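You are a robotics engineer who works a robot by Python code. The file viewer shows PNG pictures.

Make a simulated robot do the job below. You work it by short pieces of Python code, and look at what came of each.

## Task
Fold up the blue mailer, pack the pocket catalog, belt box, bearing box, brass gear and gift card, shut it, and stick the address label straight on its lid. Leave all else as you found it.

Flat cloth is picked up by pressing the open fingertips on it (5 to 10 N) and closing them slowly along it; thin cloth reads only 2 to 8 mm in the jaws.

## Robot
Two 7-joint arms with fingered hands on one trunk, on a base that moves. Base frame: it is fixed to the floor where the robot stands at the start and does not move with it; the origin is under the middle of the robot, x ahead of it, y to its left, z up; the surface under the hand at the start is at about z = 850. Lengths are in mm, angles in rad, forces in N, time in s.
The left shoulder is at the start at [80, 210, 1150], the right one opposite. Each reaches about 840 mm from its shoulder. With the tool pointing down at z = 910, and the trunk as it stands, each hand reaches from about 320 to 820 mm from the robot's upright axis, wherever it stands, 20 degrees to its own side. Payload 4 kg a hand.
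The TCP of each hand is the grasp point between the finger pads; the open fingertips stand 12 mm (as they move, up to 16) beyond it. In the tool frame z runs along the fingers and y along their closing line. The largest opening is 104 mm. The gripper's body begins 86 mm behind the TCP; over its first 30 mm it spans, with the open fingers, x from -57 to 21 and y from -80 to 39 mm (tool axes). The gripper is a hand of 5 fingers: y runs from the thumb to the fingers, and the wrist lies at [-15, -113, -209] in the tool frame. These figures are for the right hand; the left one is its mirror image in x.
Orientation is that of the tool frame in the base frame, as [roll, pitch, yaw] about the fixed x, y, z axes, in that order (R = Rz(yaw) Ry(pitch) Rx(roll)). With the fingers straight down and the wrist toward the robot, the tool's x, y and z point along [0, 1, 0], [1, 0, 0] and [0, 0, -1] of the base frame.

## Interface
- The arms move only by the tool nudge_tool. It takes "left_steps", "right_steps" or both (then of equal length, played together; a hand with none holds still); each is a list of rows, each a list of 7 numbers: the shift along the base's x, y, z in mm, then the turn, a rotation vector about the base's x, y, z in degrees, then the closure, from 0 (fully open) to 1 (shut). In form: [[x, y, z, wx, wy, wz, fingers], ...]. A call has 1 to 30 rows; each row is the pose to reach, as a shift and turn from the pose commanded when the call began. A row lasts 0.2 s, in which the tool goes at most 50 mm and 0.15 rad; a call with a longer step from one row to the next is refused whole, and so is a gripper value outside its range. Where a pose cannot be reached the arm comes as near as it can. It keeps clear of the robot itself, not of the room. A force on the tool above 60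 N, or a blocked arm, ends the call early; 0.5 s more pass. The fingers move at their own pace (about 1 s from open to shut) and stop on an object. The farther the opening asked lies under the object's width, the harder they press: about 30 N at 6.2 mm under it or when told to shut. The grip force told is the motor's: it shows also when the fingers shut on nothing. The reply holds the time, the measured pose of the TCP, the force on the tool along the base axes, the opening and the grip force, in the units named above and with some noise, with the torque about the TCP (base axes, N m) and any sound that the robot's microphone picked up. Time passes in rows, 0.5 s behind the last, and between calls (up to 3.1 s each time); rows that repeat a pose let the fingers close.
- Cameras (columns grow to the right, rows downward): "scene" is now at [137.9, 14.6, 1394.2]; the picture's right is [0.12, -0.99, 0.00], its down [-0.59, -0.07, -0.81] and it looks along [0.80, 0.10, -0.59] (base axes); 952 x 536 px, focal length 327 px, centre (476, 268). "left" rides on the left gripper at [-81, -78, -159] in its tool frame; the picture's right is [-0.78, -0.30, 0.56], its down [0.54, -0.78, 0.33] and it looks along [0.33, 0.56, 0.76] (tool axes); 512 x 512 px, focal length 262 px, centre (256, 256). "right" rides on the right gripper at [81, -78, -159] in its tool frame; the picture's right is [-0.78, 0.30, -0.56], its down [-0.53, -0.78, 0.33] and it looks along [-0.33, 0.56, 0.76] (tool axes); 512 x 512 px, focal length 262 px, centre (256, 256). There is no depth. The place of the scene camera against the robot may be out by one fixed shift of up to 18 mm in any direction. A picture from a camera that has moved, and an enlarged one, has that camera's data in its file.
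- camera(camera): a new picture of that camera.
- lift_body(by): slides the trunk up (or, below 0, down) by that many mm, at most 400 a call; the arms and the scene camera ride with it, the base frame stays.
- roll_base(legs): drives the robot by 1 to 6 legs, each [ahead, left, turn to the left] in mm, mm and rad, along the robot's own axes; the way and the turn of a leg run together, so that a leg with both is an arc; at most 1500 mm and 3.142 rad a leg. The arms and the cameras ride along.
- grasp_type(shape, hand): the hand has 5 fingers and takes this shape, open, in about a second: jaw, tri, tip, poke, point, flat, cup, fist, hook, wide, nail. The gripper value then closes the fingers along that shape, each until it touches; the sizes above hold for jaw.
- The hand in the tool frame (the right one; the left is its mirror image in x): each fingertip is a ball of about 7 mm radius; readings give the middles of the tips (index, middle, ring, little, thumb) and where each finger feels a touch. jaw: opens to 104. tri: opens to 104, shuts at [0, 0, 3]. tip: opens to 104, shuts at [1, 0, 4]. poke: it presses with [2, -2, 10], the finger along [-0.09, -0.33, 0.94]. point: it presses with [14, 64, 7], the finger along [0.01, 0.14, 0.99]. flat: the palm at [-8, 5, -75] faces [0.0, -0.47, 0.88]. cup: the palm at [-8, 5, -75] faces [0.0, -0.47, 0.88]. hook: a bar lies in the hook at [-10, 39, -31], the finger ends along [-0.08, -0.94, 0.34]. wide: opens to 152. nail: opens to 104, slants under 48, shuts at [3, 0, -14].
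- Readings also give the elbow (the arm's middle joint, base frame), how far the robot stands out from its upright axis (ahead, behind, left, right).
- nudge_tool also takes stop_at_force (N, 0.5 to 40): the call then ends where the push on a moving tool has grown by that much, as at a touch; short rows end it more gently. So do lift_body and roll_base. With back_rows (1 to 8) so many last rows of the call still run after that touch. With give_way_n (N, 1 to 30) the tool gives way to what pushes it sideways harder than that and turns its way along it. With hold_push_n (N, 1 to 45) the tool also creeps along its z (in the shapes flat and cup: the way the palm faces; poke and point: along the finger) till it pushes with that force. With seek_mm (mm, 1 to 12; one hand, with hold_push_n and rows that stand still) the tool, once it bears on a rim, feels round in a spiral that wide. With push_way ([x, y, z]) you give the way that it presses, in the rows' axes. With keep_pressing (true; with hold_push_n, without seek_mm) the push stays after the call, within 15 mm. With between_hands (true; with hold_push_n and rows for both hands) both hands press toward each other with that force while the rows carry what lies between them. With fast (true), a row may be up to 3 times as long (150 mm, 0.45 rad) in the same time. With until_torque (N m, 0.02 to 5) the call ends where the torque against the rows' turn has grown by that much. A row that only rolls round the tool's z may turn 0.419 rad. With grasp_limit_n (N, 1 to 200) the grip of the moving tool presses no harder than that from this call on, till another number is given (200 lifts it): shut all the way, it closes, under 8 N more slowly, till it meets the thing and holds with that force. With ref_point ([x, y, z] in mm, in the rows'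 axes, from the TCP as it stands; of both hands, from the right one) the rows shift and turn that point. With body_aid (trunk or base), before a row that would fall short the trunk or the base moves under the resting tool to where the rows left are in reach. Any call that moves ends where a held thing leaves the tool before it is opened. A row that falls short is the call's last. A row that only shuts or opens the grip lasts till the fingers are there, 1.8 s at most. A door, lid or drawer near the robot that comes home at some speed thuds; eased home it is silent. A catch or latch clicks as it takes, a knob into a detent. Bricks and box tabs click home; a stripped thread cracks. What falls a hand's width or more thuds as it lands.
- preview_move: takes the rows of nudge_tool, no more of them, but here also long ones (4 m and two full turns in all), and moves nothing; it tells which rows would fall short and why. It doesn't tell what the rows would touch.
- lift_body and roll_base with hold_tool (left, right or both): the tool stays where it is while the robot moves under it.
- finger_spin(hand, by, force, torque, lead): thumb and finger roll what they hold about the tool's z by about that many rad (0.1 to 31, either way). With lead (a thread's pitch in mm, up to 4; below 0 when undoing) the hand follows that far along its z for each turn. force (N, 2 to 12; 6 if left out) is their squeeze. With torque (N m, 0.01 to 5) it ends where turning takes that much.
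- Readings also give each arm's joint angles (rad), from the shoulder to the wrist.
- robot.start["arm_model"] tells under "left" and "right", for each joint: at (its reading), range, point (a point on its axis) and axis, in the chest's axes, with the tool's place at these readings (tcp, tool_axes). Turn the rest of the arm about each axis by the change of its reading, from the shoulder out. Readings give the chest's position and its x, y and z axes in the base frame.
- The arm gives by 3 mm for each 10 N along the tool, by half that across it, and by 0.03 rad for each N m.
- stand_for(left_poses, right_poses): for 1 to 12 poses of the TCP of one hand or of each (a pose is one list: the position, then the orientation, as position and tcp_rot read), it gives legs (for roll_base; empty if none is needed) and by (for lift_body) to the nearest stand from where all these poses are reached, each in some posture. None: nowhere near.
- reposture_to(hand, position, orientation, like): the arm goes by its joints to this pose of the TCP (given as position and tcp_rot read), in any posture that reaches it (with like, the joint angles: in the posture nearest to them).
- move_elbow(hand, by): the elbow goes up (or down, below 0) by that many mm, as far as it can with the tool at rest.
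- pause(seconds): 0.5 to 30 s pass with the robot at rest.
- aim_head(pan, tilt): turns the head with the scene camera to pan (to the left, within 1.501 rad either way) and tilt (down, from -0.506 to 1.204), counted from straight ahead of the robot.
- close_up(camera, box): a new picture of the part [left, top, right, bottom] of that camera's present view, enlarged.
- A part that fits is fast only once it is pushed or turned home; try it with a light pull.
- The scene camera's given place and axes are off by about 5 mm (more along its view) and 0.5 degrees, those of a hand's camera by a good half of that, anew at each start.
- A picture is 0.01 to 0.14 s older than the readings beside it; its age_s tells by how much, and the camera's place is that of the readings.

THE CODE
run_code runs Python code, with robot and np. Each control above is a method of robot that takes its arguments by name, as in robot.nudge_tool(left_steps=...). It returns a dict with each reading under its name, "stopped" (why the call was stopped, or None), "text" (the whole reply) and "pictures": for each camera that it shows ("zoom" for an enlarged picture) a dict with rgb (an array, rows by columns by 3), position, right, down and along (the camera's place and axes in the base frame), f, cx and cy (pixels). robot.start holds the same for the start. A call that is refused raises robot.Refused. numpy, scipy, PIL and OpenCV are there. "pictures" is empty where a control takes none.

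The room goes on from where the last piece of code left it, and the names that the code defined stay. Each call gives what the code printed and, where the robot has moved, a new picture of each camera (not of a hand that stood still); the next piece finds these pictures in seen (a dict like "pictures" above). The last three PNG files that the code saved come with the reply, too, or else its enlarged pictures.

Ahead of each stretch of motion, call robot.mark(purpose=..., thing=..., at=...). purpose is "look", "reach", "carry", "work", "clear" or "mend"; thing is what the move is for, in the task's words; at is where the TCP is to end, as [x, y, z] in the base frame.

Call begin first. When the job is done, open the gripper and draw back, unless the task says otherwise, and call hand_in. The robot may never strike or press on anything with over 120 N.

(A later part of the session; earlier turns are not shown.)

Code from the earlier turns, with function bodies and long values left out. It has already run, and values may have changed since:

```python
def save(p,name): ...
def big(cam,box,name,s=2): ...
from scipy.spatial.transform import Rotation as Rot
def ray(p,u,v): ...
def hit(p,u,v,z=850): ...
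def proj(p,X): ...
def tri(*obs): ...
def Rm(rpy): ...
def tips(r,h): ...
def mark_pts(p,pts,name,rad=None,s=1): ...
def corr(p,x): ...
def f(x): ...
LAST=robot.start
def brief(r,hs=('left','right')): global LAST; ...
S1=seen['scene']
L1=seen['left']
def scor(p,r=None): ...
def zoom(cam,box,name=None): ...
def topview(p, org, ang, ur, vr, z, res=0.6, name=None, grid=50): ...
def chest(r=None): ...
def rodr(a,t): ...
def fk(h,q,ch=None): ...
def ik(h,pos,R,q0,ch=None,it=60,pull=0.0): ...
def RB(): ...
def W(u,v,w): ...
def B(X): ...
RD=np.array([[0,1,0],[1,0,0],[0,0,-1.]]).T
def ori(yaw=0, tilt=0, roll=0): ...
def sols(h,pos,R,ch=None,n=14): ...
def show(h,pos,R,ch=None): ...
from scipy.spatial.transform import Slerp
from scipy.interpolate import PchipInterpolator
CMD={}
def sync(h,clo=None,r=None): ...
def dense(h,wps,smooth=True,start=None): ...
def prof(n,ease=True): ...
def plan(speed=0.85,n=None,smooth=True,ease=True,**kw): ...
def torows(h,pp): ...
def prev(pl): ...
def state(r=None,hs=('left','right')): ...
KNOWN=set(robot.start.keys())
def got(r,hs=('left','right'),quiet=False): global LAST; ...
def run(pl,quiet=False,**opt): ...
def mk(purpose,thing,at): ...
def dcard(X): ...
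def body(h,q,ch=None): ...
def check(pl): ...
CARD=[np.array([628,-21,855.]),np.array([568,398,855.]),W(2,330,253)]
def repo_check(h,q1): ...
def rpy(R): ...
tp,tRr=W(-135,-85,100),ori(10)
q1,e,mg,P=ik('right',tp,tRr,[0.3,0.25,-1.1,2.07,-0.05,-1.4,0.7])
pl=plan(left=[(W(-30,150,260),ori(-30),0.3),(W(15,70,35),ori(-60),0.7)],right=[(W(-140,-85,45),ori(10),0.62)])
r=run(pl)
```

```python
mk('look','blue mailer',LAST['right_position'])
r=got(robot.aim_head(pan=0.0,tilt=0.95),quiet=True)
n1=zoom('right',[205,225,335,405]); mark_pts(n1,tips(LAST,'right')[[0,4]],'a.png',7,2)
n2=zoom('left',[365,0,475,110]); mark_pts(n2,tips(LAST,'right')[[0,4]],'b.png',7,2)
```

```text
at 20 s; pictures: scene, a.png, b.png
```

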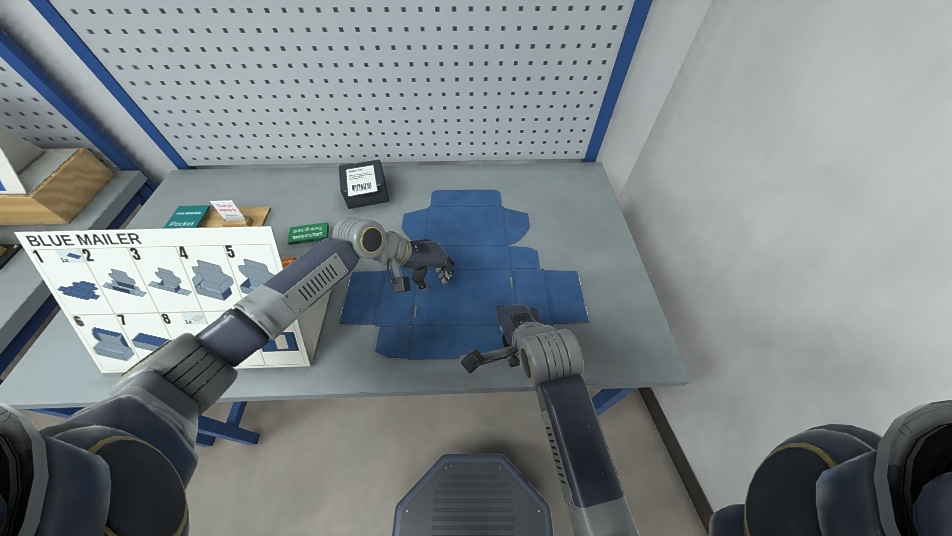

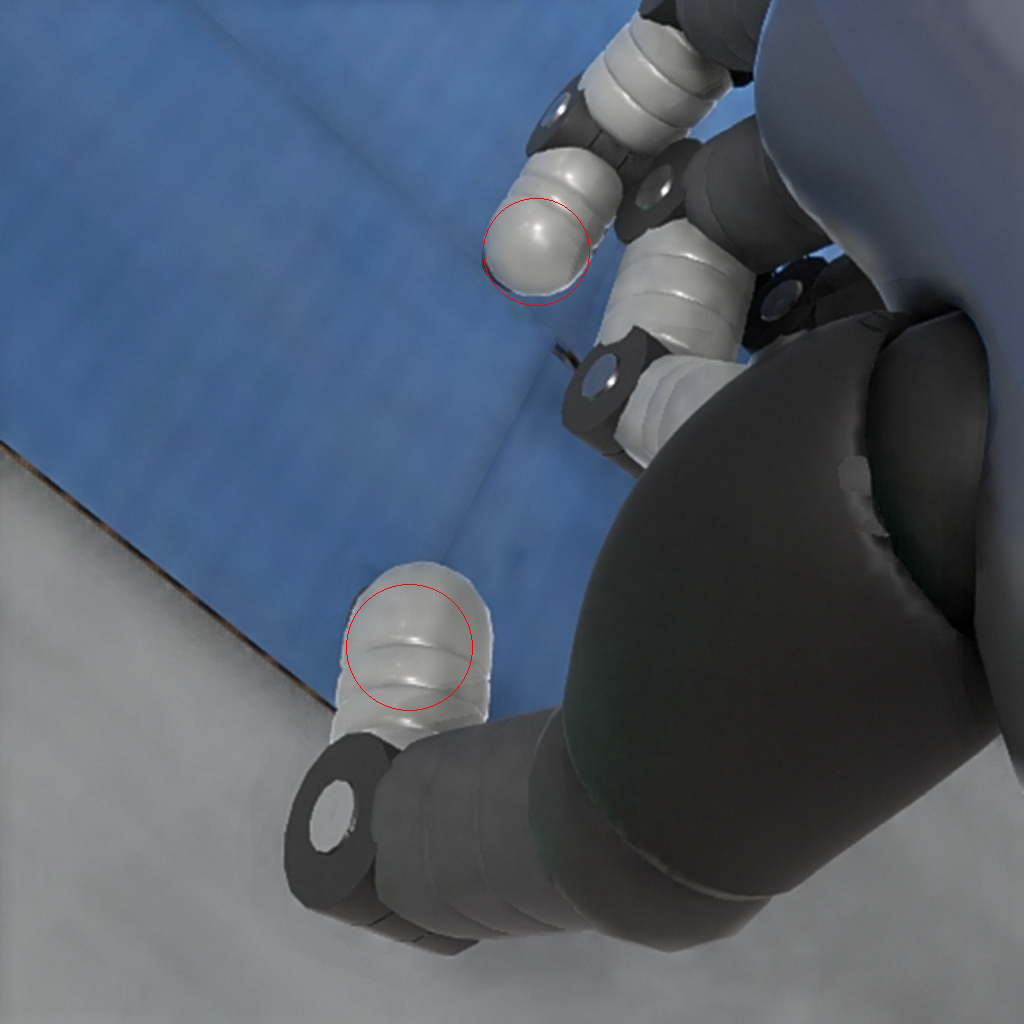

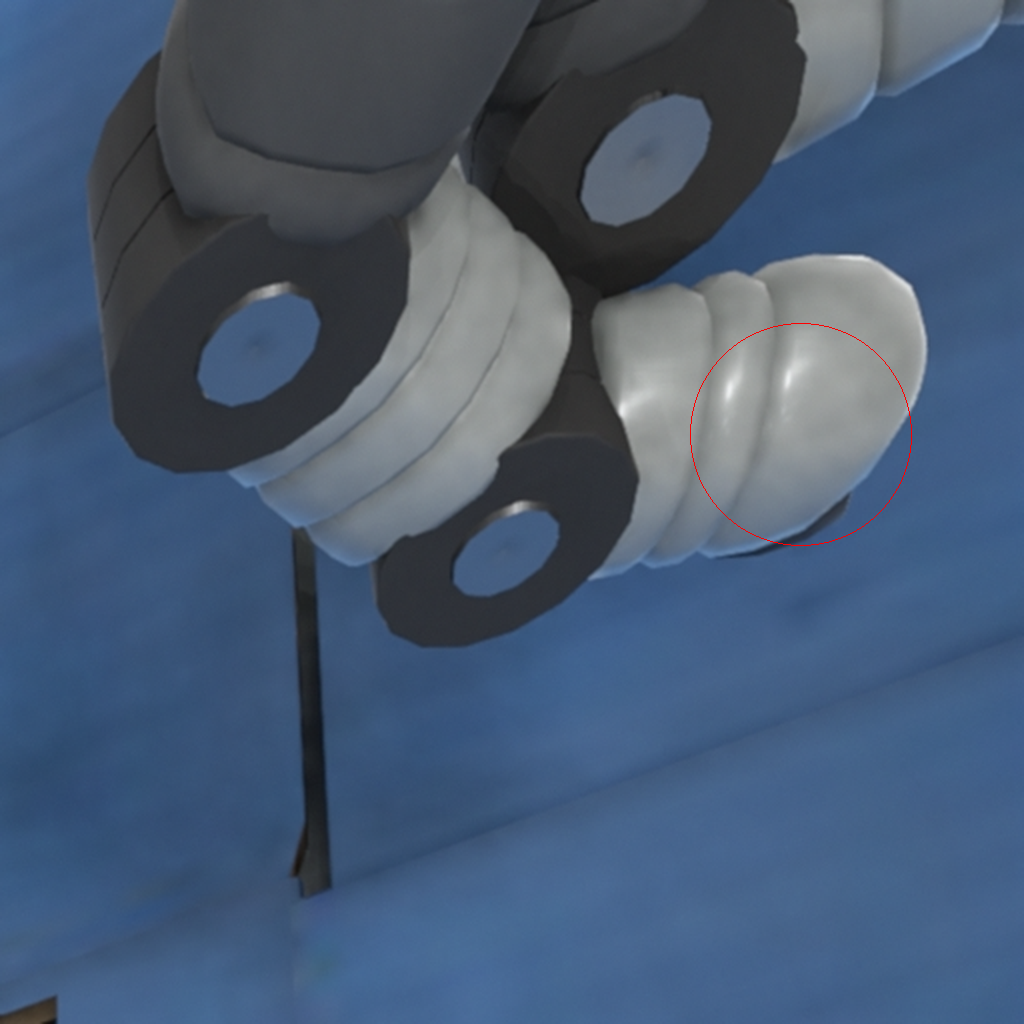

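```python
KNOWN|={"left joints allow a turn about the tool's z of","right joints allow a turn about the tool's z of"}
def intool(p,u,v,h,x):
    o,d=ray(p,u,v);R=Rm(LAST[h+'_tcp_rot']);o=(o-LAST[h+'_position'])@R;d=d@R
    return o+d*(x-o[0])/d[0]
print('thumb IP',intool(n1,165,408,'right',11),'index DIP',intool(n1,280,55,'right',9))
X,res=tri((n1,280,55),(n2,253,274));print((X-LAST['right_position'])@Rm(LAST['right_tcp_rot']),res)
mk('work','blue mailer',W(15,70,14))
r=run(plan(left=[(W(15,70,17),)],n=3),quiet=True)
def hold(h,F,n=4,**o):
    pl={h:[CMD[h]]*n}
    return run(pl,hold_push_n=F,**o)
r=hold('left',9,keep_pressing=True)
print(B(tips(r,'left')))
print(r['text'])
```

```text
thumb IP [ 11.  -49.7 -27.5] index DIP [  9.   42.2 -23.1]
[  7.7  43.8 -22.1] [0.7 0.7]
t 22.0 stopped: None {'left_mean force': [-0.11, 0.26, 6.64], 'left_still pressing with': 9, 'left_touch': [None, None, None, None, [-4.6, -26.7, 12.3]], 'right_mean force': [-0.01, 0.12, 0.13]}
L [12.5 69.  14.6] yaw -60 roll -0 tilt -0 F [-0.4  0.1  9. ] gap 33.0 grip 0.0 elb [-282.2  341.6  254. ] q [0.68, 0.78, -1.41, 1.21, 1.17, -0.88, -0.67]
R [-139.5  -87.4   44. ] yaw 10 roll 0 tilt 0 F [0.4 0.9 0.1] gap 39.9 grip 0.1 elb [-539.1 -173.1  191.3] q [0.57, -0.34, -0.85, 1.95, -0.28, -1.07, 0.03]
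[[18.1 45.7 10.5]
 [33.3 56.2 11.4]
 [47.7 62.8 14. ]
 [63.2 68.4 25.9]
 [ 1.4 90.2 11.6]]
t: 22.0
left_position: [839.7, -244.5, 864.6]
left_tcp_rot: [-3.14, 0.003, 0.65]
left_wrist_force: [-0.4, 0.1, 9.0]
left_mean force: [-0.11, 0.26, 6.64]
left_still pressing with: 9
left_ft_torque: [0.2, 0.15, -0.02]
left_finger_gap: 33.0
left_grip_force: 0.0
left_shape: jaw
left_fingertips: [[-6.8, 23.0, 4.1], [11.6, 21.5, 3.1], [27.4, 23.0, 0.5], [43.6, 25.9, -11.5], [1.0, -23.9, 3.0]]
left_touch: [-, -, -, -, [-4.6, -26.7, 12.3]]
left_joint angles: [0.677, 0.778, -1.408, 1.213, 1.166, -0.885, -0.672]
left_elbow: [513.1, -11.1, 1104.0]
right_position: [708.6, -418.7, 894.0]
right_tcp_rot: [3.138, 0.0, 1.87]
right_wrist_force: [0.3, 0.9, 0.1]
right_mean force: [-0.01, 0.12, 0.13]
right_ft_torque: [-0.02, 0.06, -0.03]
right_finger_gap: 39.9
right_grip_force: 0.1
right_shape: nail
right_fingertips: [[1.3, 27.0, -15.0], [-8.9, -3.9, -47.3], [-24.7, -6.6, -56.2], [-36.5, -7.5, -61.7], [1.3, -27.5, -14.8]]
right_joint angles: [0.574, -0.34, -0.853, 1.95, -0.276, -1.066, 0.033]
right_elbow: [322.9, -554.0, 1041.3]
left joints allow a turn about the tool's z of: [1.396, -3.142]
trunk travel left (down, up): [-693.0, 147.0]
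robot x, y, heading: [325.2, -387.8, 0.115]
stands out: [597.0, 270.0, 433.0, 299.0]
chest position: [326.9, -392.6, 1319.9]
chest axes: [[0.9933, 0.1158, -0.0009], [-0.1158, 0.9933, -0.0004], [0.0008, 0.0005, 1.0]]
head pan, tilt: [0.002, 0.949]
at 22 s; pictures: scene, left
```

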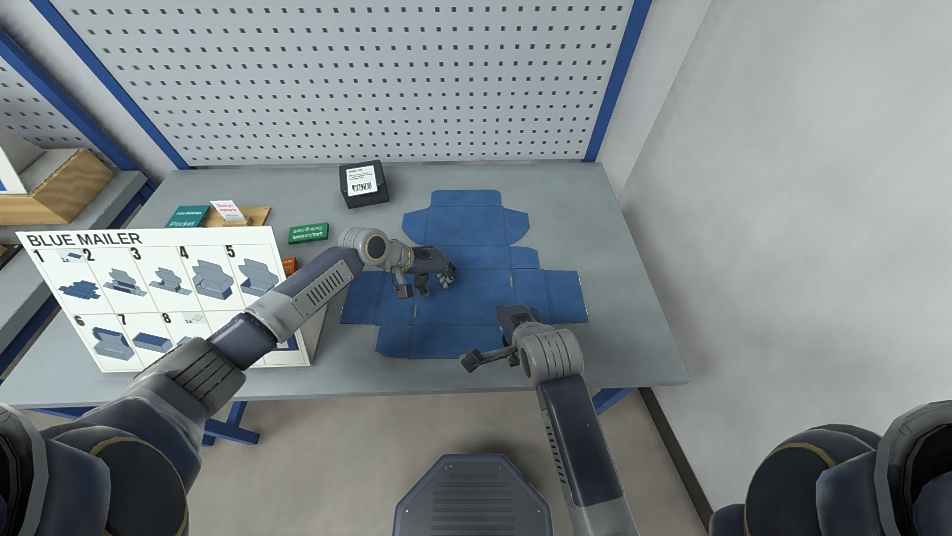

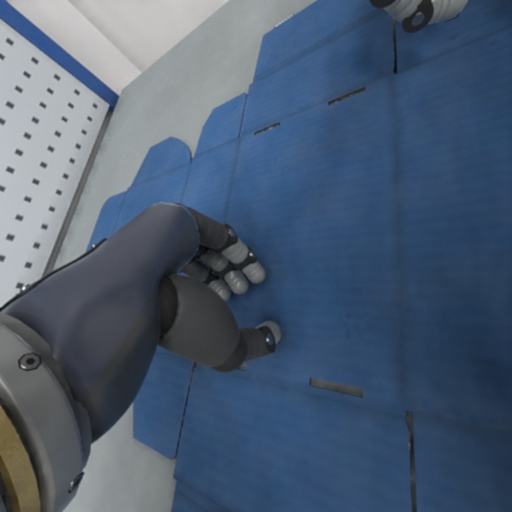

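```python
def at(pt,R,u,v,w): return W(u,v,w)-R@np.array(pt,float)
def touch(r=None,h='right'):
    r=r or LAST
    t=r.get(h+'_touch'); 
    if not t: return None
    return [None if x is None else B(np.array(r[h+'_position'])+Rm(r[h+'_tcp_rot'])@np.array(x)).round(1).tolist() for x in t]
pl=plan(left=[(CMD['left'][0],ori(-60,-2.5))],n=2); pl['left']+=[pl['left'][-1]]*3
r=run(pl,hold_push_n=11,keep_pressing=True); print(touch(r,'left'),r['left_ft_torque'])
TH=np.array([1.3,-27.5,-14.8])
R=ori(0,5)
mk('reach','blue mailer',at(TH,R,-176,-40,9))
pl=plan(right=[(at(TH,R,-176,-45,30),R),(at(TH,R,-176,-40,15),R)],speed=0.5); prev(pl)
r=run(pl,quiet=True)
r=run(plan(right=[(at(TH,R,-176,-40,4),R)],n=8,ease=False),stop_at_force=1.5); print(B(tips(r,'right')[[0,4]]),touch(r))
```

```text
t 23.4 stopped: None {'left_mean force': [0.23, -0.47, 10.33], 'left_still pressing with': 11, 'left_touch': [[-10.1, 22.0, 11.7], [7.2, 22.3, 12.2], None, None, None], 'right_mean force': [-0.08, 0.03, -0.07]}
L [14.  68.  14.4] yaw -60 roll 0 tilt -1 F [1.2 0.4 9.3] gap 32.2 grip 0.0 elb [-275.   337.8  254.7] q [0.66, 0.79, -1.41, 1.21, 1.14, -0.89, -0.64]
R [-139.5  -87.5   44.3] yaw 10 roll 0 tilt 0 F [-0.8 -0.1 -0.8] gap 39.9 grip 0.1 elb [-539.1 -173.1  191.3] q [0.57, -0.34, -0.85, 1.95, -0.28, -1.07, 0.03]
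[[16.2, 44.1, 2.2], [31.3, 52.6, 1.8], None, None, None] [-0.26, -0.09, 0.03]
every row is in reach
right fingertips at the last pose, as now bent (base frame): [[721.0, -370.0, 869.0], [688.0, -385.0, 899.0], [687.0, -401.0, 908.0], [686.0, -412.0, 913.0], [666.0, -377.0, 865.0]]
t 26.8 stopped: stopped in row 8 (right hand): the force on the tool changed by as much as was asked; the commanded pose now lies on the row's line, as far along as the tool got {'left_still pressing with': 11, 'left_touch': [[-9.8, 23.2, 11.9], None, None, None, None], 'right_touch': [None, None, None, None, [-1.9, -30.2, -7.3]], 'stopped in row 8 (right hand)': "the force on the tool changed by as much as was asked; the commanded pose now lies on the row's line, as far along as the tool got"}
L [13.9 68.6 15.4] yaw -60 roll 0 tilt -1 F [-0.1  0.2 11.6] gap 31.0 grip 0.1 elb [-276.1  339.1  256.2] q [0.66, 0.79, -1.41, 1.21, 1.15, -0.89, -0.64]
R [-148.4  -43.4   -4. ] yaw 0 roll 0 tilt 5 F [-0.3  0.2  1.8] gap 39.8 grip 0.1 elb [-564.6 -155.3  204.6] q [0.6, -0.47, -0.98, 1.74, -0.71, -0.79, 0.49]
[[-122.9  -42.    13.4]
 [-176.3  -42.3    8.2]] [None, None, None, None, [-179.2, -45.4, 0.5]]
at 27 s; pictures: scene, right
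```

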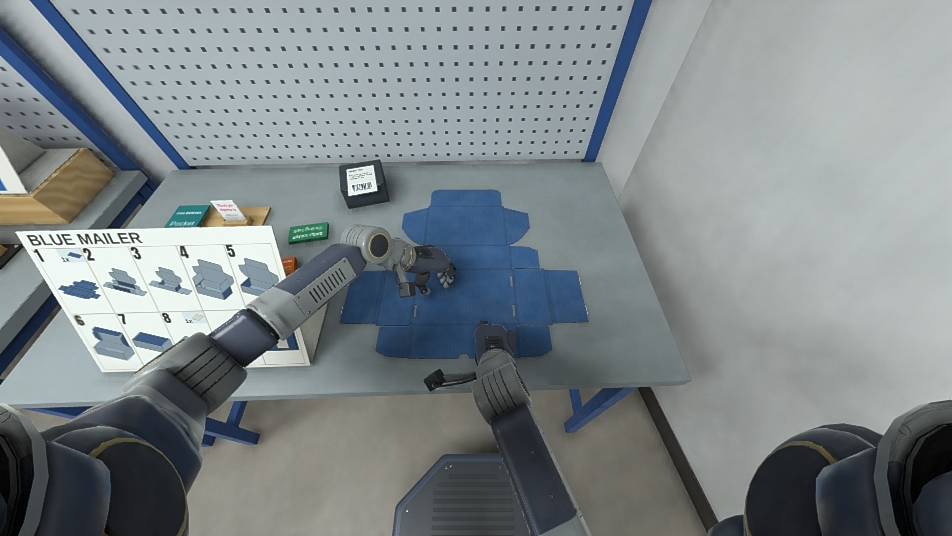

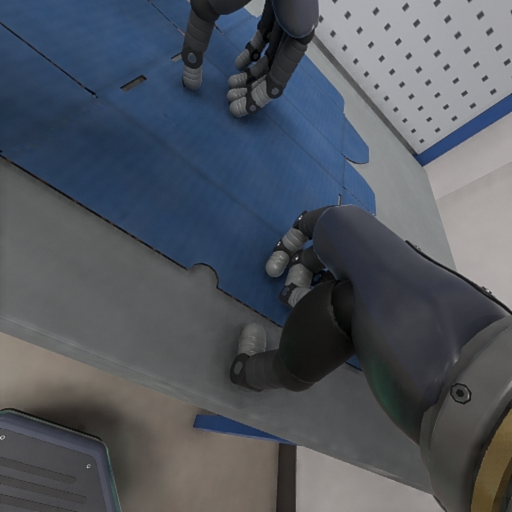

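```python
_got=got
def got(r,hs=('left','right'),quiet=False):
    global LAST
    LAST=r
    ex={k:r[k] for k in r if k not in KNOWN and not k.endswith('_touch') and not k.startswith('stopped in')}
    if not quiet or r['stopped']:
        print('t',r['t'],'stopped:',(r['stopped'] or '')[:200],ex); state(r,hs)
        for h in hs:
            t=touch(r,h)
            if t: print('  touch',h,t)
    for l in r['text'].split('\n'):
        if l.split(':')[0] not in r: print('  >>',l)
    return r
def rel(h,du=0,dv=0,dw=0): return CMD[h][0]+RB()@np.array([du,dv,dw],float)
mk('work','blue mailer',rel('right',20))
r=run(plan(right=[(rel('right',20),)],n=8,ease=False),hold_push_n=2,stop_at_force=5); print(B(tips(r,'right')[[0,4]]),r['right_fingertips'])
n1=zoom('right',[190,270,310,390],'a.png')
```

```text
t 28.9 stopped: stopped in row 8 (right hand): the force on the tool changed by as much as was asked; the commanded pose now lies on the row's line, as far along as the tool got {'left_still pressing with': 11}
L [13.5 68.7 15.6] yaw -60 roll 0 tilt -1 F [-0.8  0.7 11.7] gap 30.8 grip 0.1 elb [-276.1  339.1  256.2] q [0.66, 0.79, -1.41, 1.21, 1.15, -0.9, -0.64]
R [-132.2  -42.3   -4.1] yaw 0 roll -0 tilt 5 F [-1.4 -0.7  1.5] gap 40.1 grip 0.0 elb [-546.5 -159.8  196.6] q [0.66, -0.4, -1.04, 1.71, -0.68, -0.83, 0.5]
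  touch left [[17.0, 43.3, 2.2], [30.0, 54.6, 3.3], None, None, None]
  touch right [None, None, None, None, [-159.5, -44.7, 0.6]]
[[-106.6  -40.8   13.2]
 [-161.9  -40.2    8.3]] [[1.3, 27.0, -15.0], [-8.9, -3.9, -47.3], [-24.7, -6.6, -56.2], [-36.5, -7.5, -61.7], [2.2, -28.5, -14.9]]
at 29 s; pictures: scene, right, a.png
```

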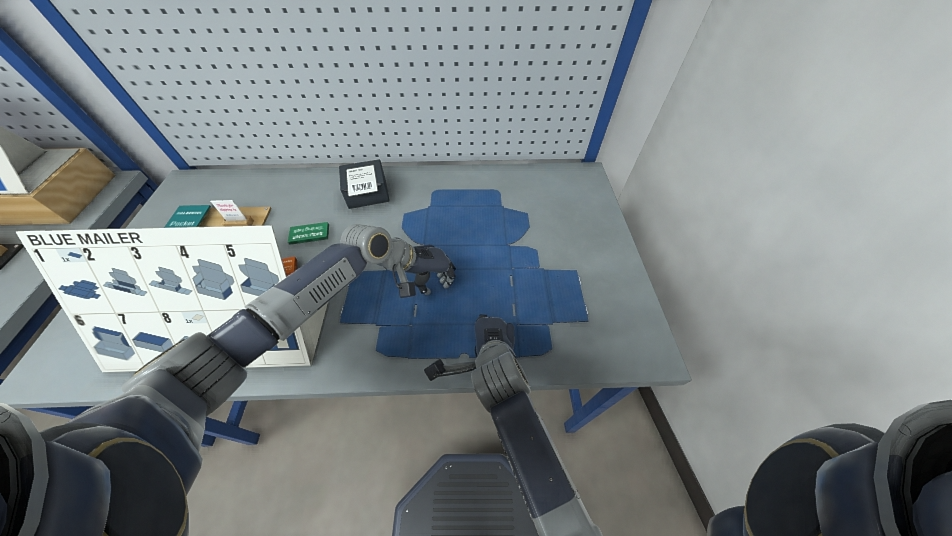

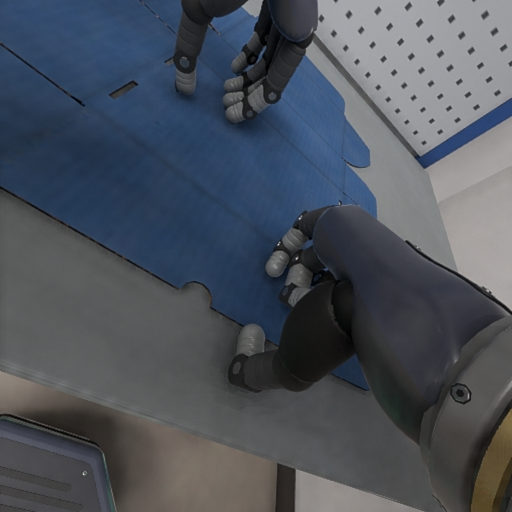

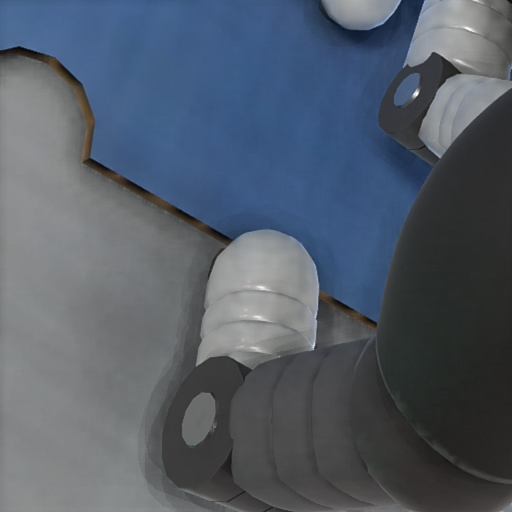

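```python
def arc(hu,hw,rad,a,sgn=-1): # point at radius rad, angle a (deg from flat), flap pointing to sgn*u
    return hu+sgn*rad*np.cos(np.radians(a)), hw+rad*np.sin(np.radians(a))
R=ori(0,5)
wps=[]
for a,rad in ((4.6,83.8),(8,83.3),(12,83.3),(16,83.3),(20,83.3)):
    u,w=arc(-77,1.5,rad,a); wps.append((at(TH,R,u,-41,w),R))
mk('work','blue mailer',wps[-1][0])
r=run(plan(right=wps,n=7,ease=False)); print(B(tips(r,'right')[[0,4]]),r['right_fingertips'])
n1=zoom('right',[190,270,310,390],'a.png')
n2=zoom('scene',[360,270,600,380],'b.png')
```

```text
t 31.5 stopped:  {'left_still pressing with': 11}
L [13.9 68.5 15.1] yaw -60 roll 0 tilt -1 F [ 1.   1.  11.2] gap 32.3 grip 0.1 elb [-276.1  339.1  256.2] q [0.66, 0.79, -1.41, 1.21, 1.15, -0.89, -0.64]
R [-127.9  -41.9   16. ] yaw 0 roll -0 tilt 5 F [ 0.7 -0.5 -0.2] gap 39.8 grip 0.0 elb [-541.1 -161.   195.1] q [0.68, -0.38, -1.1, 1.76, -0.66, -0.91, 0.48]
  touch left [[17.5, 43.7, 2.8], None, None, None, None]
[[-102.3  -40.4   33.3]
 [-155.9  -40.2   28.8]] [[1.3, 27.0, -15.0], [-8.9, -3.9, -47.3], [-24.7, -6.6, -56.2], [-36.5, -7.5, -61.7], [1.8, -26.8, -15.2]]
at 32 s; pictures: scene, right, a.png, b.png
```

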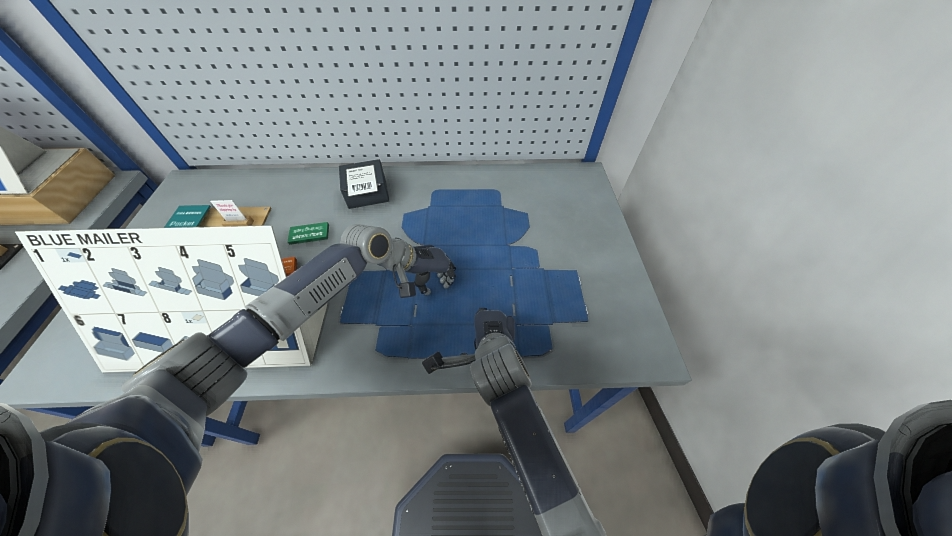

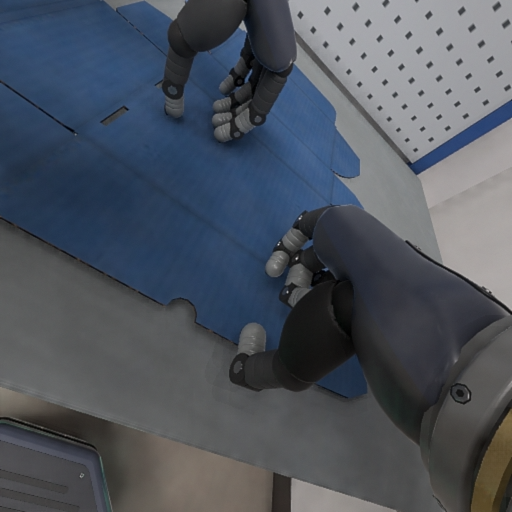

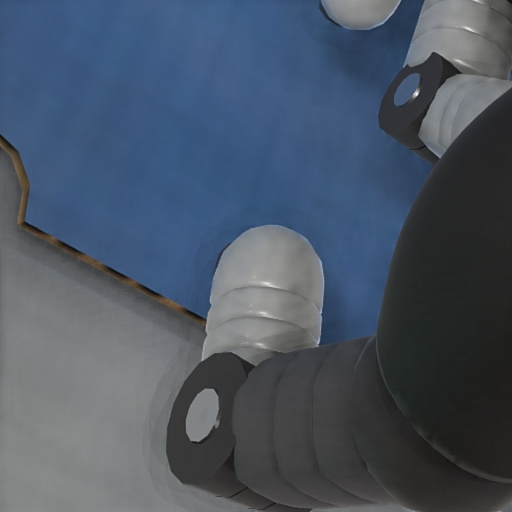

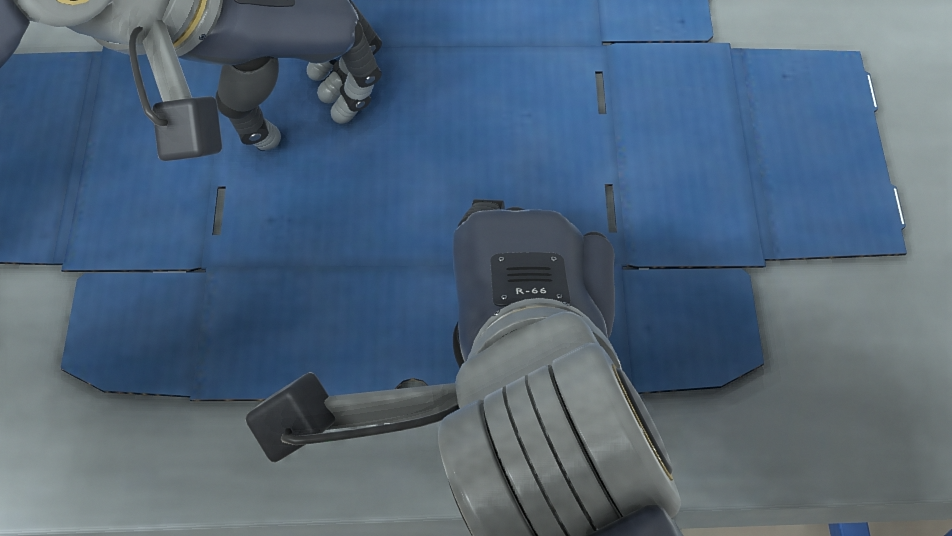

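```python
print(B(hit(n1,22,222,852.5)))
s1=zoom('scene',[365,315,435,370],'a.png')
r1=zoom('right',[0,100,130,300],'b.png')
l1=zoom('left',[350,250,512,512],'c.png')
```

```text
[-154.3  -10.9    2.5]
at 32 s; pictures: a.png, b.png, c.png
```

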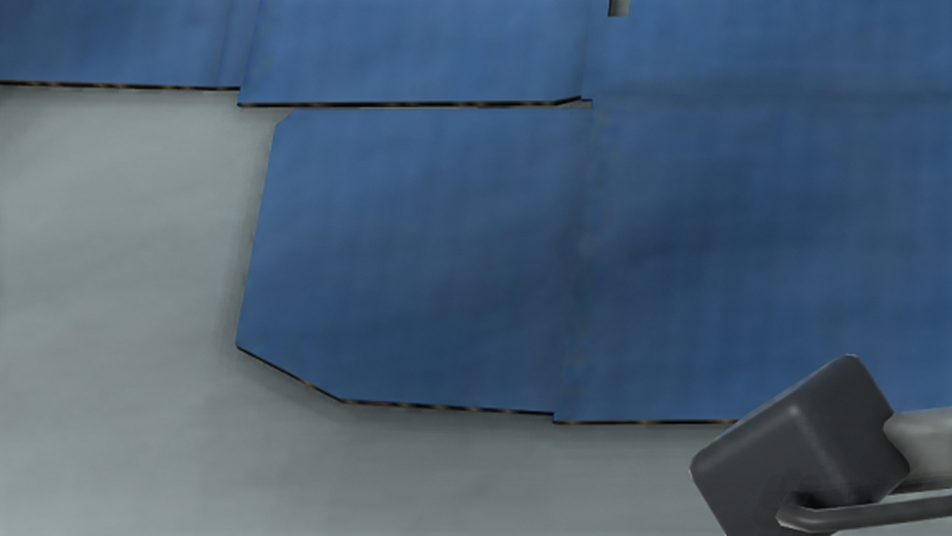

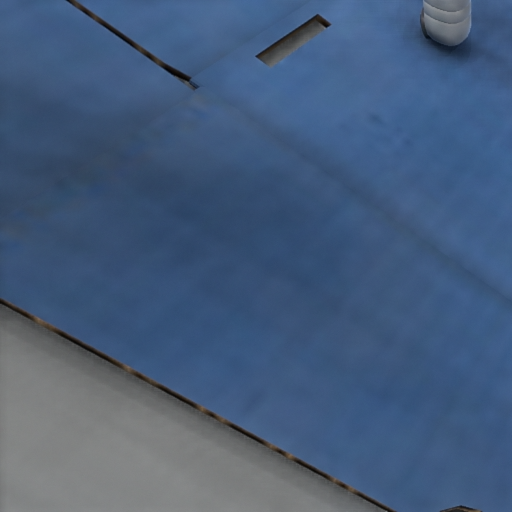

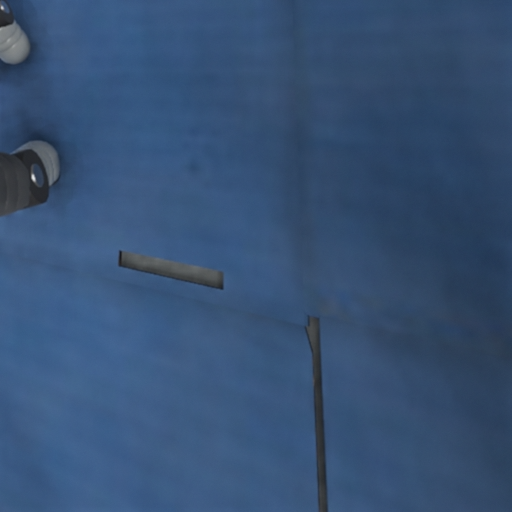

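```python
R=ori(0,2.5)
pl=plan(right=[(at(TH,R,-168,-10,22),R),(at(TH,R,-168,28,14),R),(at(TH,R,-167,30,8.0),R)],speed=0.4); prev(pl)
mk('mend','blue mailer',pl['right'][-1][0])
r=run(pl); print(B(tips(r,'right')[[0,4]]),r['right_fingertips'])
```

```text
every row is in reach
right fingertips at the last pose, as now bent (base frame): [[720.0, -299.0, 859.0], [689.0, -313.0, 890.0], [688.0, -329.0, 899.0], [688.0, -340.0, 905.0], [667.0, -304.0, 857.0]]
t 33.2 stopped:  {'left_still pressing with': 11}
L [13.7 68.7 15.2] yaw -60 roll 0 tilt -1 F [0.8 0.2 9.6] gap 32.2 grip 0.1 elb [-276.1  339.1  256.2] q [0.66, 0.79, -1.41, 1.21, 1.15, -0.9, -0.64]
R [-137.9   30.4   -4.1] yaw -0 roll 0 tilt 3 F [-0.6 -1.9  4.4] gap 40.0 grip 0.0 elb [-523.9 -134.2  196. ] q [0.95, -0.42, -1.49, 1.55, -0.85, -0.94, 0.7]
  touch left [[17.6, 42.7, 2.3], None, None, None, None]
  touch right [[-115.7, 35.9, 4.5], None, None, None, None]
[[-113.1   32.2   10.8]
 [-165.4   32.3    9.7]] [[1.9, 25.5, -13.6], [-8.9, -3.9, -47.3], [-24.7, -6.6, -56.2], [-36.5, -7.5, -61.7], [1.8, -26.8, -15.2]]
at 33 s; pictures: scene, right
```

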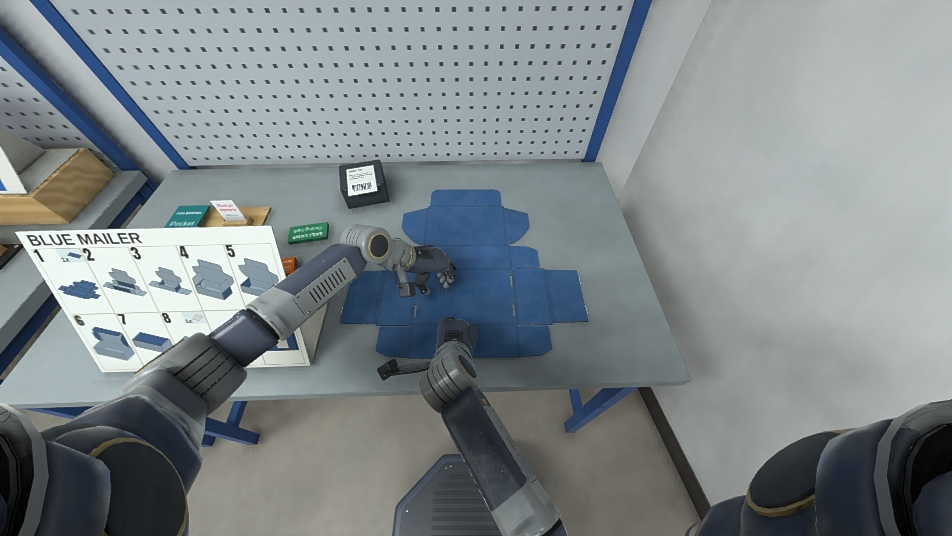

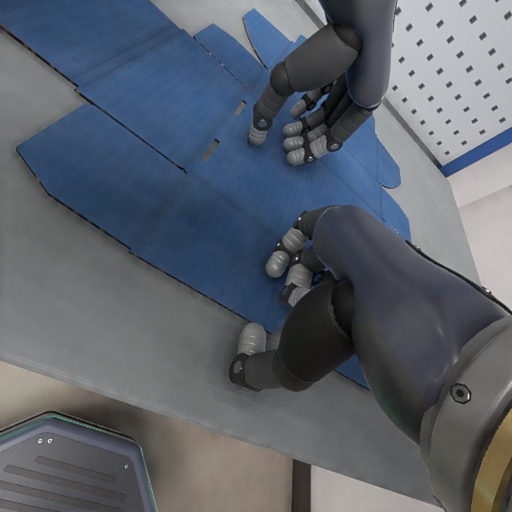

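```python
R=ori(0,5.5)
U=RB()[:,0];V=RB()[:,1];Z=np.array([0,0,1.])
r=run(plan(right=[(at(TH,R,-166,30,8.0),R),(at(TH,R,-162,30,7.8),R)],n=3,ease=False),quiet=True)
r=hold('right',5,n=6,push_way=[float(x) for x in U]); print(B(tips(r,'right')[[0,4]]),r['right_fingertips'],r['right_touch'],r['right_ft_torque'])
n1=zoom('right',[190,270,310,390],'a.png')
```

```text
t 35.9 stopped:  {'left_mean force': [0.62, 0.03, 10.44], 'left_still pressing with': 11, 'right_mean force': [-3.41, -0.87, 3.62]}
L [13.5 68.4 15.4] yaw -60 roll 0 tilt -1 F [-0.   0.4 10.4] gap 31.7 grip 0.0 elb [-274.8  336.4  257. ] q [0.66, 0.79, -1.41, 1.21, 1.15, -0.89, -0.64]
R [-133.4   30.5   -4. ] yaw -0 roll 0 tilt 6 F [-4.3 -2.   1.9] gap 40.1 grip 0.0 elb [-524.4 -141.8  195.8] q [0.92, -0.4, -1.48, 1.54, -0.88, -0.9, 0.75]
  touch left [[17.8, 43.0, 2.6], None, None, None, None]
  touch right [None, None, None, None, [-160.1, 28.8, 0.5]]
[[-108.    32.5   12.6]
 [-162.4   31.8    8.4]] [[2.1, 26.9, -14.0], [-8.9, -3.9, -47.3], [-24.7, -6.6, -56.2], [-36.5, -7.5, -61.7], [1.2, -27.6, -15.2]] [None, None, None, None, [-1.8, -26.1, -7.1]] [-0.01, 0.06, 0.02]
at 36 s; pictures: scene, right, a.png
```

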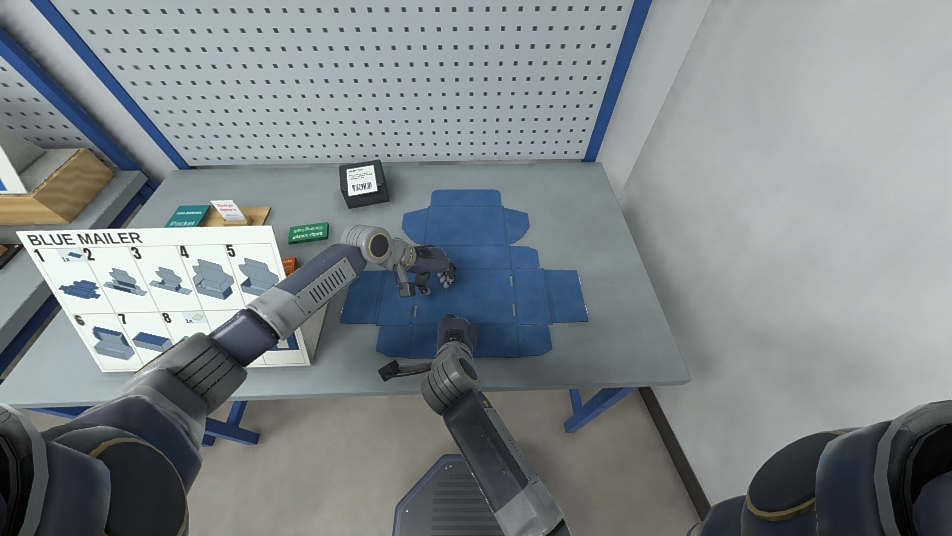

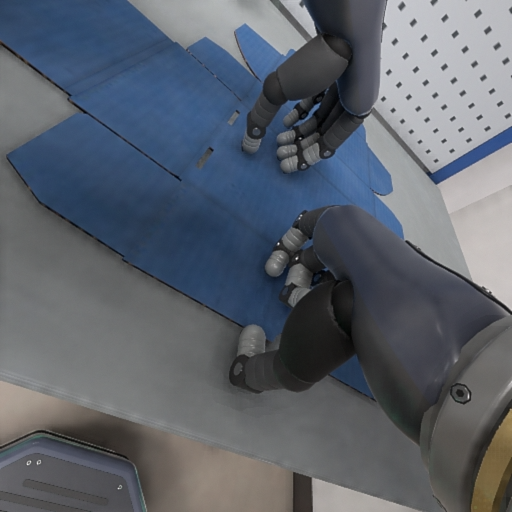

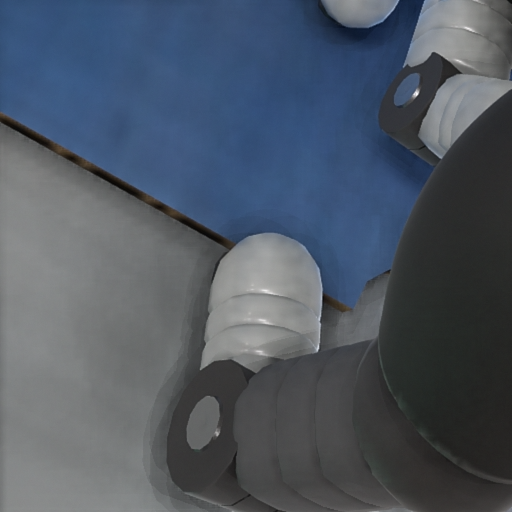

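```python
mk('work','blue mailer',rel('right',0,0,10))
r=run(plan(right=[(rel('right',0.5,0,10),)],n=8,ease=False),hold_push_n=6,push_way=[float(x) for x in U]); print(B(tips(r,'right')[[0,4]]),r['right_fingertips'],r['right_touch'],r['right_ft_torque'])
n1=zoom('right',[190,270,310,390],'a.png')
```

```text
t 37.9 stopped:  {'left_still pressing with': 11}
L [14.3 68.4 15.2] yaw -60 roll 0 tilt -1 F [ 1.6  0.9 10.3] gap 32.0 grip 0.0 elb [-274.8  336.4  257. ] q [0.66, 0.79, -1.41, 1.21, 1.14, -0.89, -0.64]
R [-131.4   31.9    3.7] yaw -0 roll 0 tilt 5 F [-6.8 -2.3 -0.7] gap 40.0 grip 0.1 elb [-525.4 -137.2  194.6] q [0.94, -0.41, -1.5, 1.56, -0.87, -0.92, 0.72]
  touch left [[17.3, 42.9, 2.6], None, None, None, None]
  touch right [None, None, None, None, [-154.1, 31.4, 8.5]]
[[-106.    33.8   20.2]
 [-159.8   35.8   16.4]] [[2.1, 26.9, -14.0], [-8.9, -3.9, -47.3], [-24.7, -6.6, -56.2], [-36.5, -7.5, -61.7], [3.9, -27.1, -15.3]] [None, None, None, None, [-0.5, -22.1, -6.9]] [0.01, -0.09, 0.02]
at 38 s; pictures: scene, right, a.png
```

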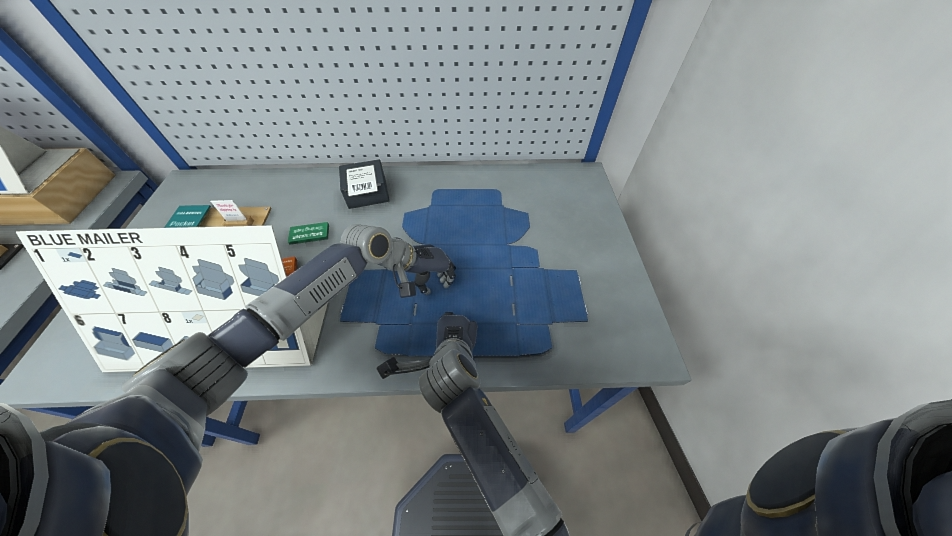

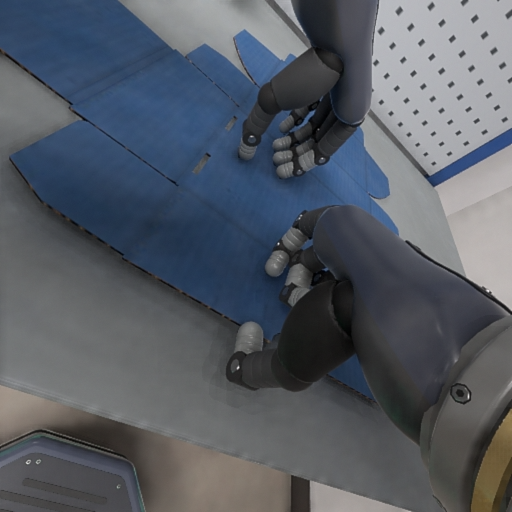

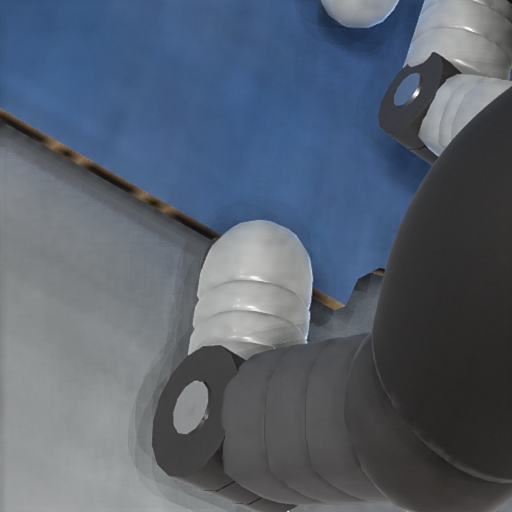

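```python
NT=np.array([2.0,-20,-6.3])
def ptB(h,pt): return B(CMD[h][0]+CMD[h][1]@np.array(pt))
p0=ptB('right',NT); print(p0)
hu,hw=-76,2
rad=np.hypot(p0[0]-hu,p0[2]-hw); a0=np.degrees(np.arctan2(p0[2]-hw,hu-p0[0])); print(rad,a0)
R=CMD['right'][1]
wps=[]
for a in np.linspace(a0,50,8)[1:]:
    u,w=arc(hu,hw,rad,a); wps.append((at(NT,R,u,p0[1]-1.0,w),R))
pl=plan(right=wps,n=11); prev(pl)
mk('work','blue mailer',wps[-1][0])
pw=U*np.cos(np.radians(25))-Z*np.sin(np.radians(25))
r=run(pl,hold_push_n=5,push_way=[float(x) for x in pw]); print(ptB('right',NT),r['right_fingertips'],r.get('right_touch'),r['right_ft_torque'])
n1=zoom('right',[190,270,310,390],'a.png')
```

```text
[-151.9   33.9    8.1]
76.18031057759471 4.602770596899484
every row is in reach
right fingertips at the last pose, as now bent (base frame): [[756.0, -294.0, 924.0], [723.0, -309.0, 953.0], [722.0, -325.0, 962.0], [721.0, -337.0, 968.0], [702.0, -298.0, 919.0]]
t 40.5 stopped:  {'left_still pressing with': 11}
L [14.5 68.3 15.3] yaw -60 roll 0 tilt -1 F [ 1.2 -0.3 10.5] gap 31.6 grip 0.1 elb [-275.8  338.6  255.8] q [0.66, 0.79, -1.41, 1.21, 1.14, -0.89, -0.64]
R [-90.7  28.5  51.2] yaw -0 roll 0 tilt 5 F [ 0.2 -0.  -0.3] gap 40.1 grip 0.2 elb [-506.5  -93.3  206.9] q [1.23, -0.51, -1.68, 1.62, -0.83, -0.99, 0.49]
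  touch left [[17.9, 43.0, 2.8], None, None, None, None]
[-111.2   30.5   55.6] [[2.1, 26.9, -14.0], [-8.9, -3.9, -47.3], [-24.7, -6.6, -56.2], [-36.5, -7.5, -61.7], [1.0, -27.2, -15.0]] None [-0.06, 0.03, 0.03]
at 40 s; pictures: scene, right, a.png
```

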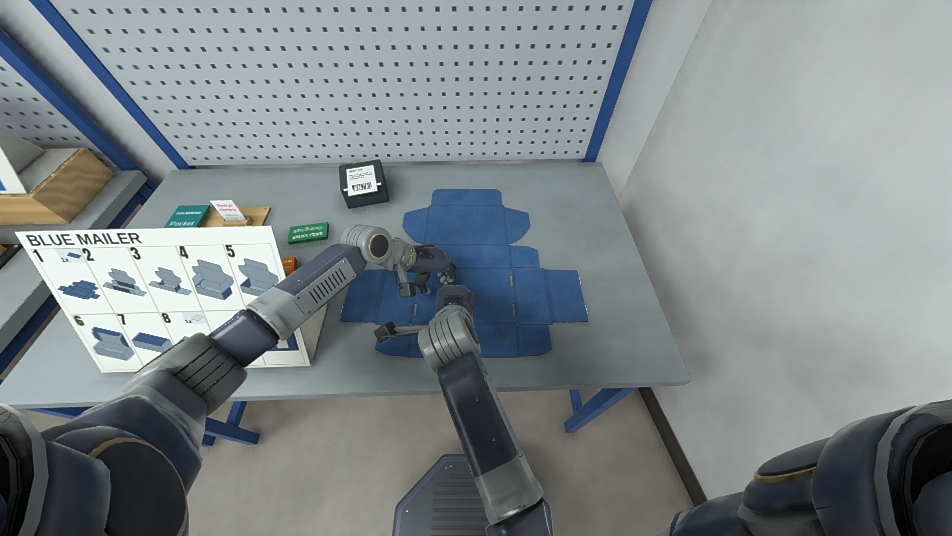

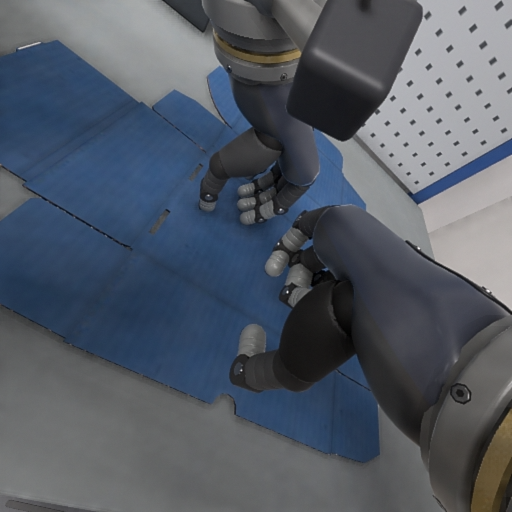

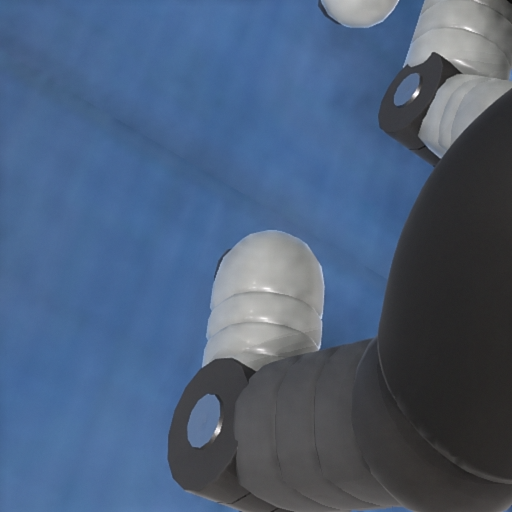

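```python
r1=zoom('right',[180,350,400,480],'a.png')
s1=zoom('scene',[480,300,570,370],'b.png')
r2=zoom('right',[0,190,160,370],'c.png')
```

```text
at 40 s; pictures: a.png, b.png, c.png
```

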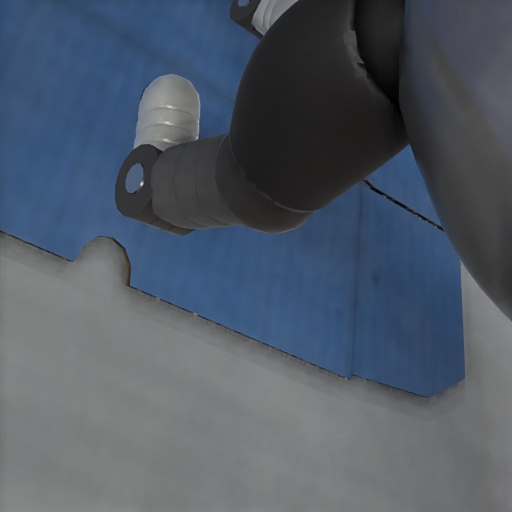

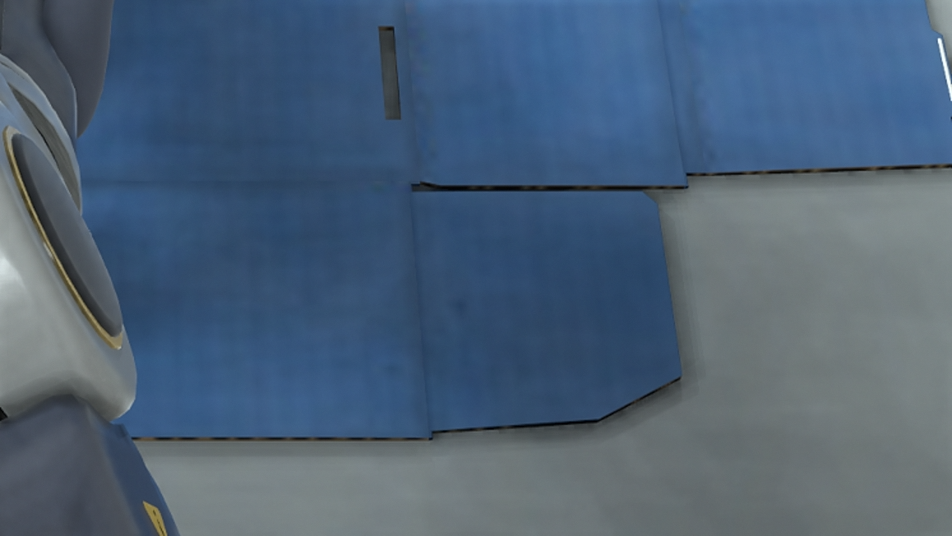

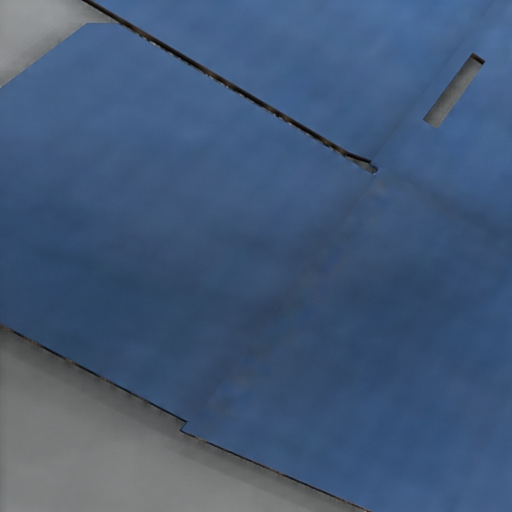

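```python
R=ori(0,5.5)
mk('mend','blue mailer',at(NT,R,-155,42,1))
r=hold('left',20,n=3,keep_pressing=True,quiet=True)
pl=plan(right=[(at(NT,R,-150,40,30),R),(at(NT,R,-160,42,10),R),(at(NT,R,-158,42,0.6),R)],speed=0.4)
r=run(pl)
r=hold('right',9,n=6,push_way=[float(x) for x in U]); print(ptB('right',NT),r['right_fingertips'],r.get('right_touch'))
```

```text
t 43.1 stopped:  {'left_still pressing with': 20}
L [15.5 68.7 14.5] yaw -60 roll 0 tilt -1 F [ 1.2  1.9 19.6] gap 31.3 grip 0.0 elb [-278.8  339.7  256.4] q [0.66, 0.79, -1.4, 1.2, 1.16, -0.88, -0.65]
R [-138.9   39.9   -2.7] yaw -0 roll -0 tilt 6 F [-0.5  0.3 -0.4] gap 40.1 grip 0.1 elb [-522.7 -141.7  193.4] q [0.92, -0.39, -1.54, 1.53, -0.91, -0.94, 0.81]
  touch left [[18.3, 43.8, 1.9], None, None, None, None]
t 44.8 stopped:  {'left_mean force': [0.68, 1.23, 19.16], 'left_still pressing with': 20, 'right_mean force': [-2.5, -0.96, 0.49]}
L [15.1 67.7 14.8] yaw -60 roll 0 tilt -1 F [ 1.   1.6 18.8] gap 30.5 grip 0.1 elb [-278.8  339.7  256.4] q [0.66, 0.79, -1.4, 1.2, 1.15, -0.88, -0.65]
R [-128.2   40.5   -1.7] yaw -0 roll -0 tilt 6 F [-6.3 -1.1  1.4] gap 40.7 grip 0.0 elb [-515.2 -132.6  194.1] q [1.01, -0.4, -1.58, 1.51, -0.9, -0.93, 0.76]
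  touch left [[19.1, 42.3, 2.7], [32.0, 53.6, 1.7], None, None, None]
  touch right [None, None, None, None, [-152.8, 38.0, 1.6]]
[-148.7   42.6    2.6] [[2.1, 26.9, -14.0], [-8.9, -3.9, -47.3], [-24.7, -6.6, -56.2], [-36.5, -7.5, -61.7], [1.3, -30.0, -13.5]] [None, None, None, None, [-2.6, -24.1, -5.6]]
at 45 s; pictures: scene, right
```

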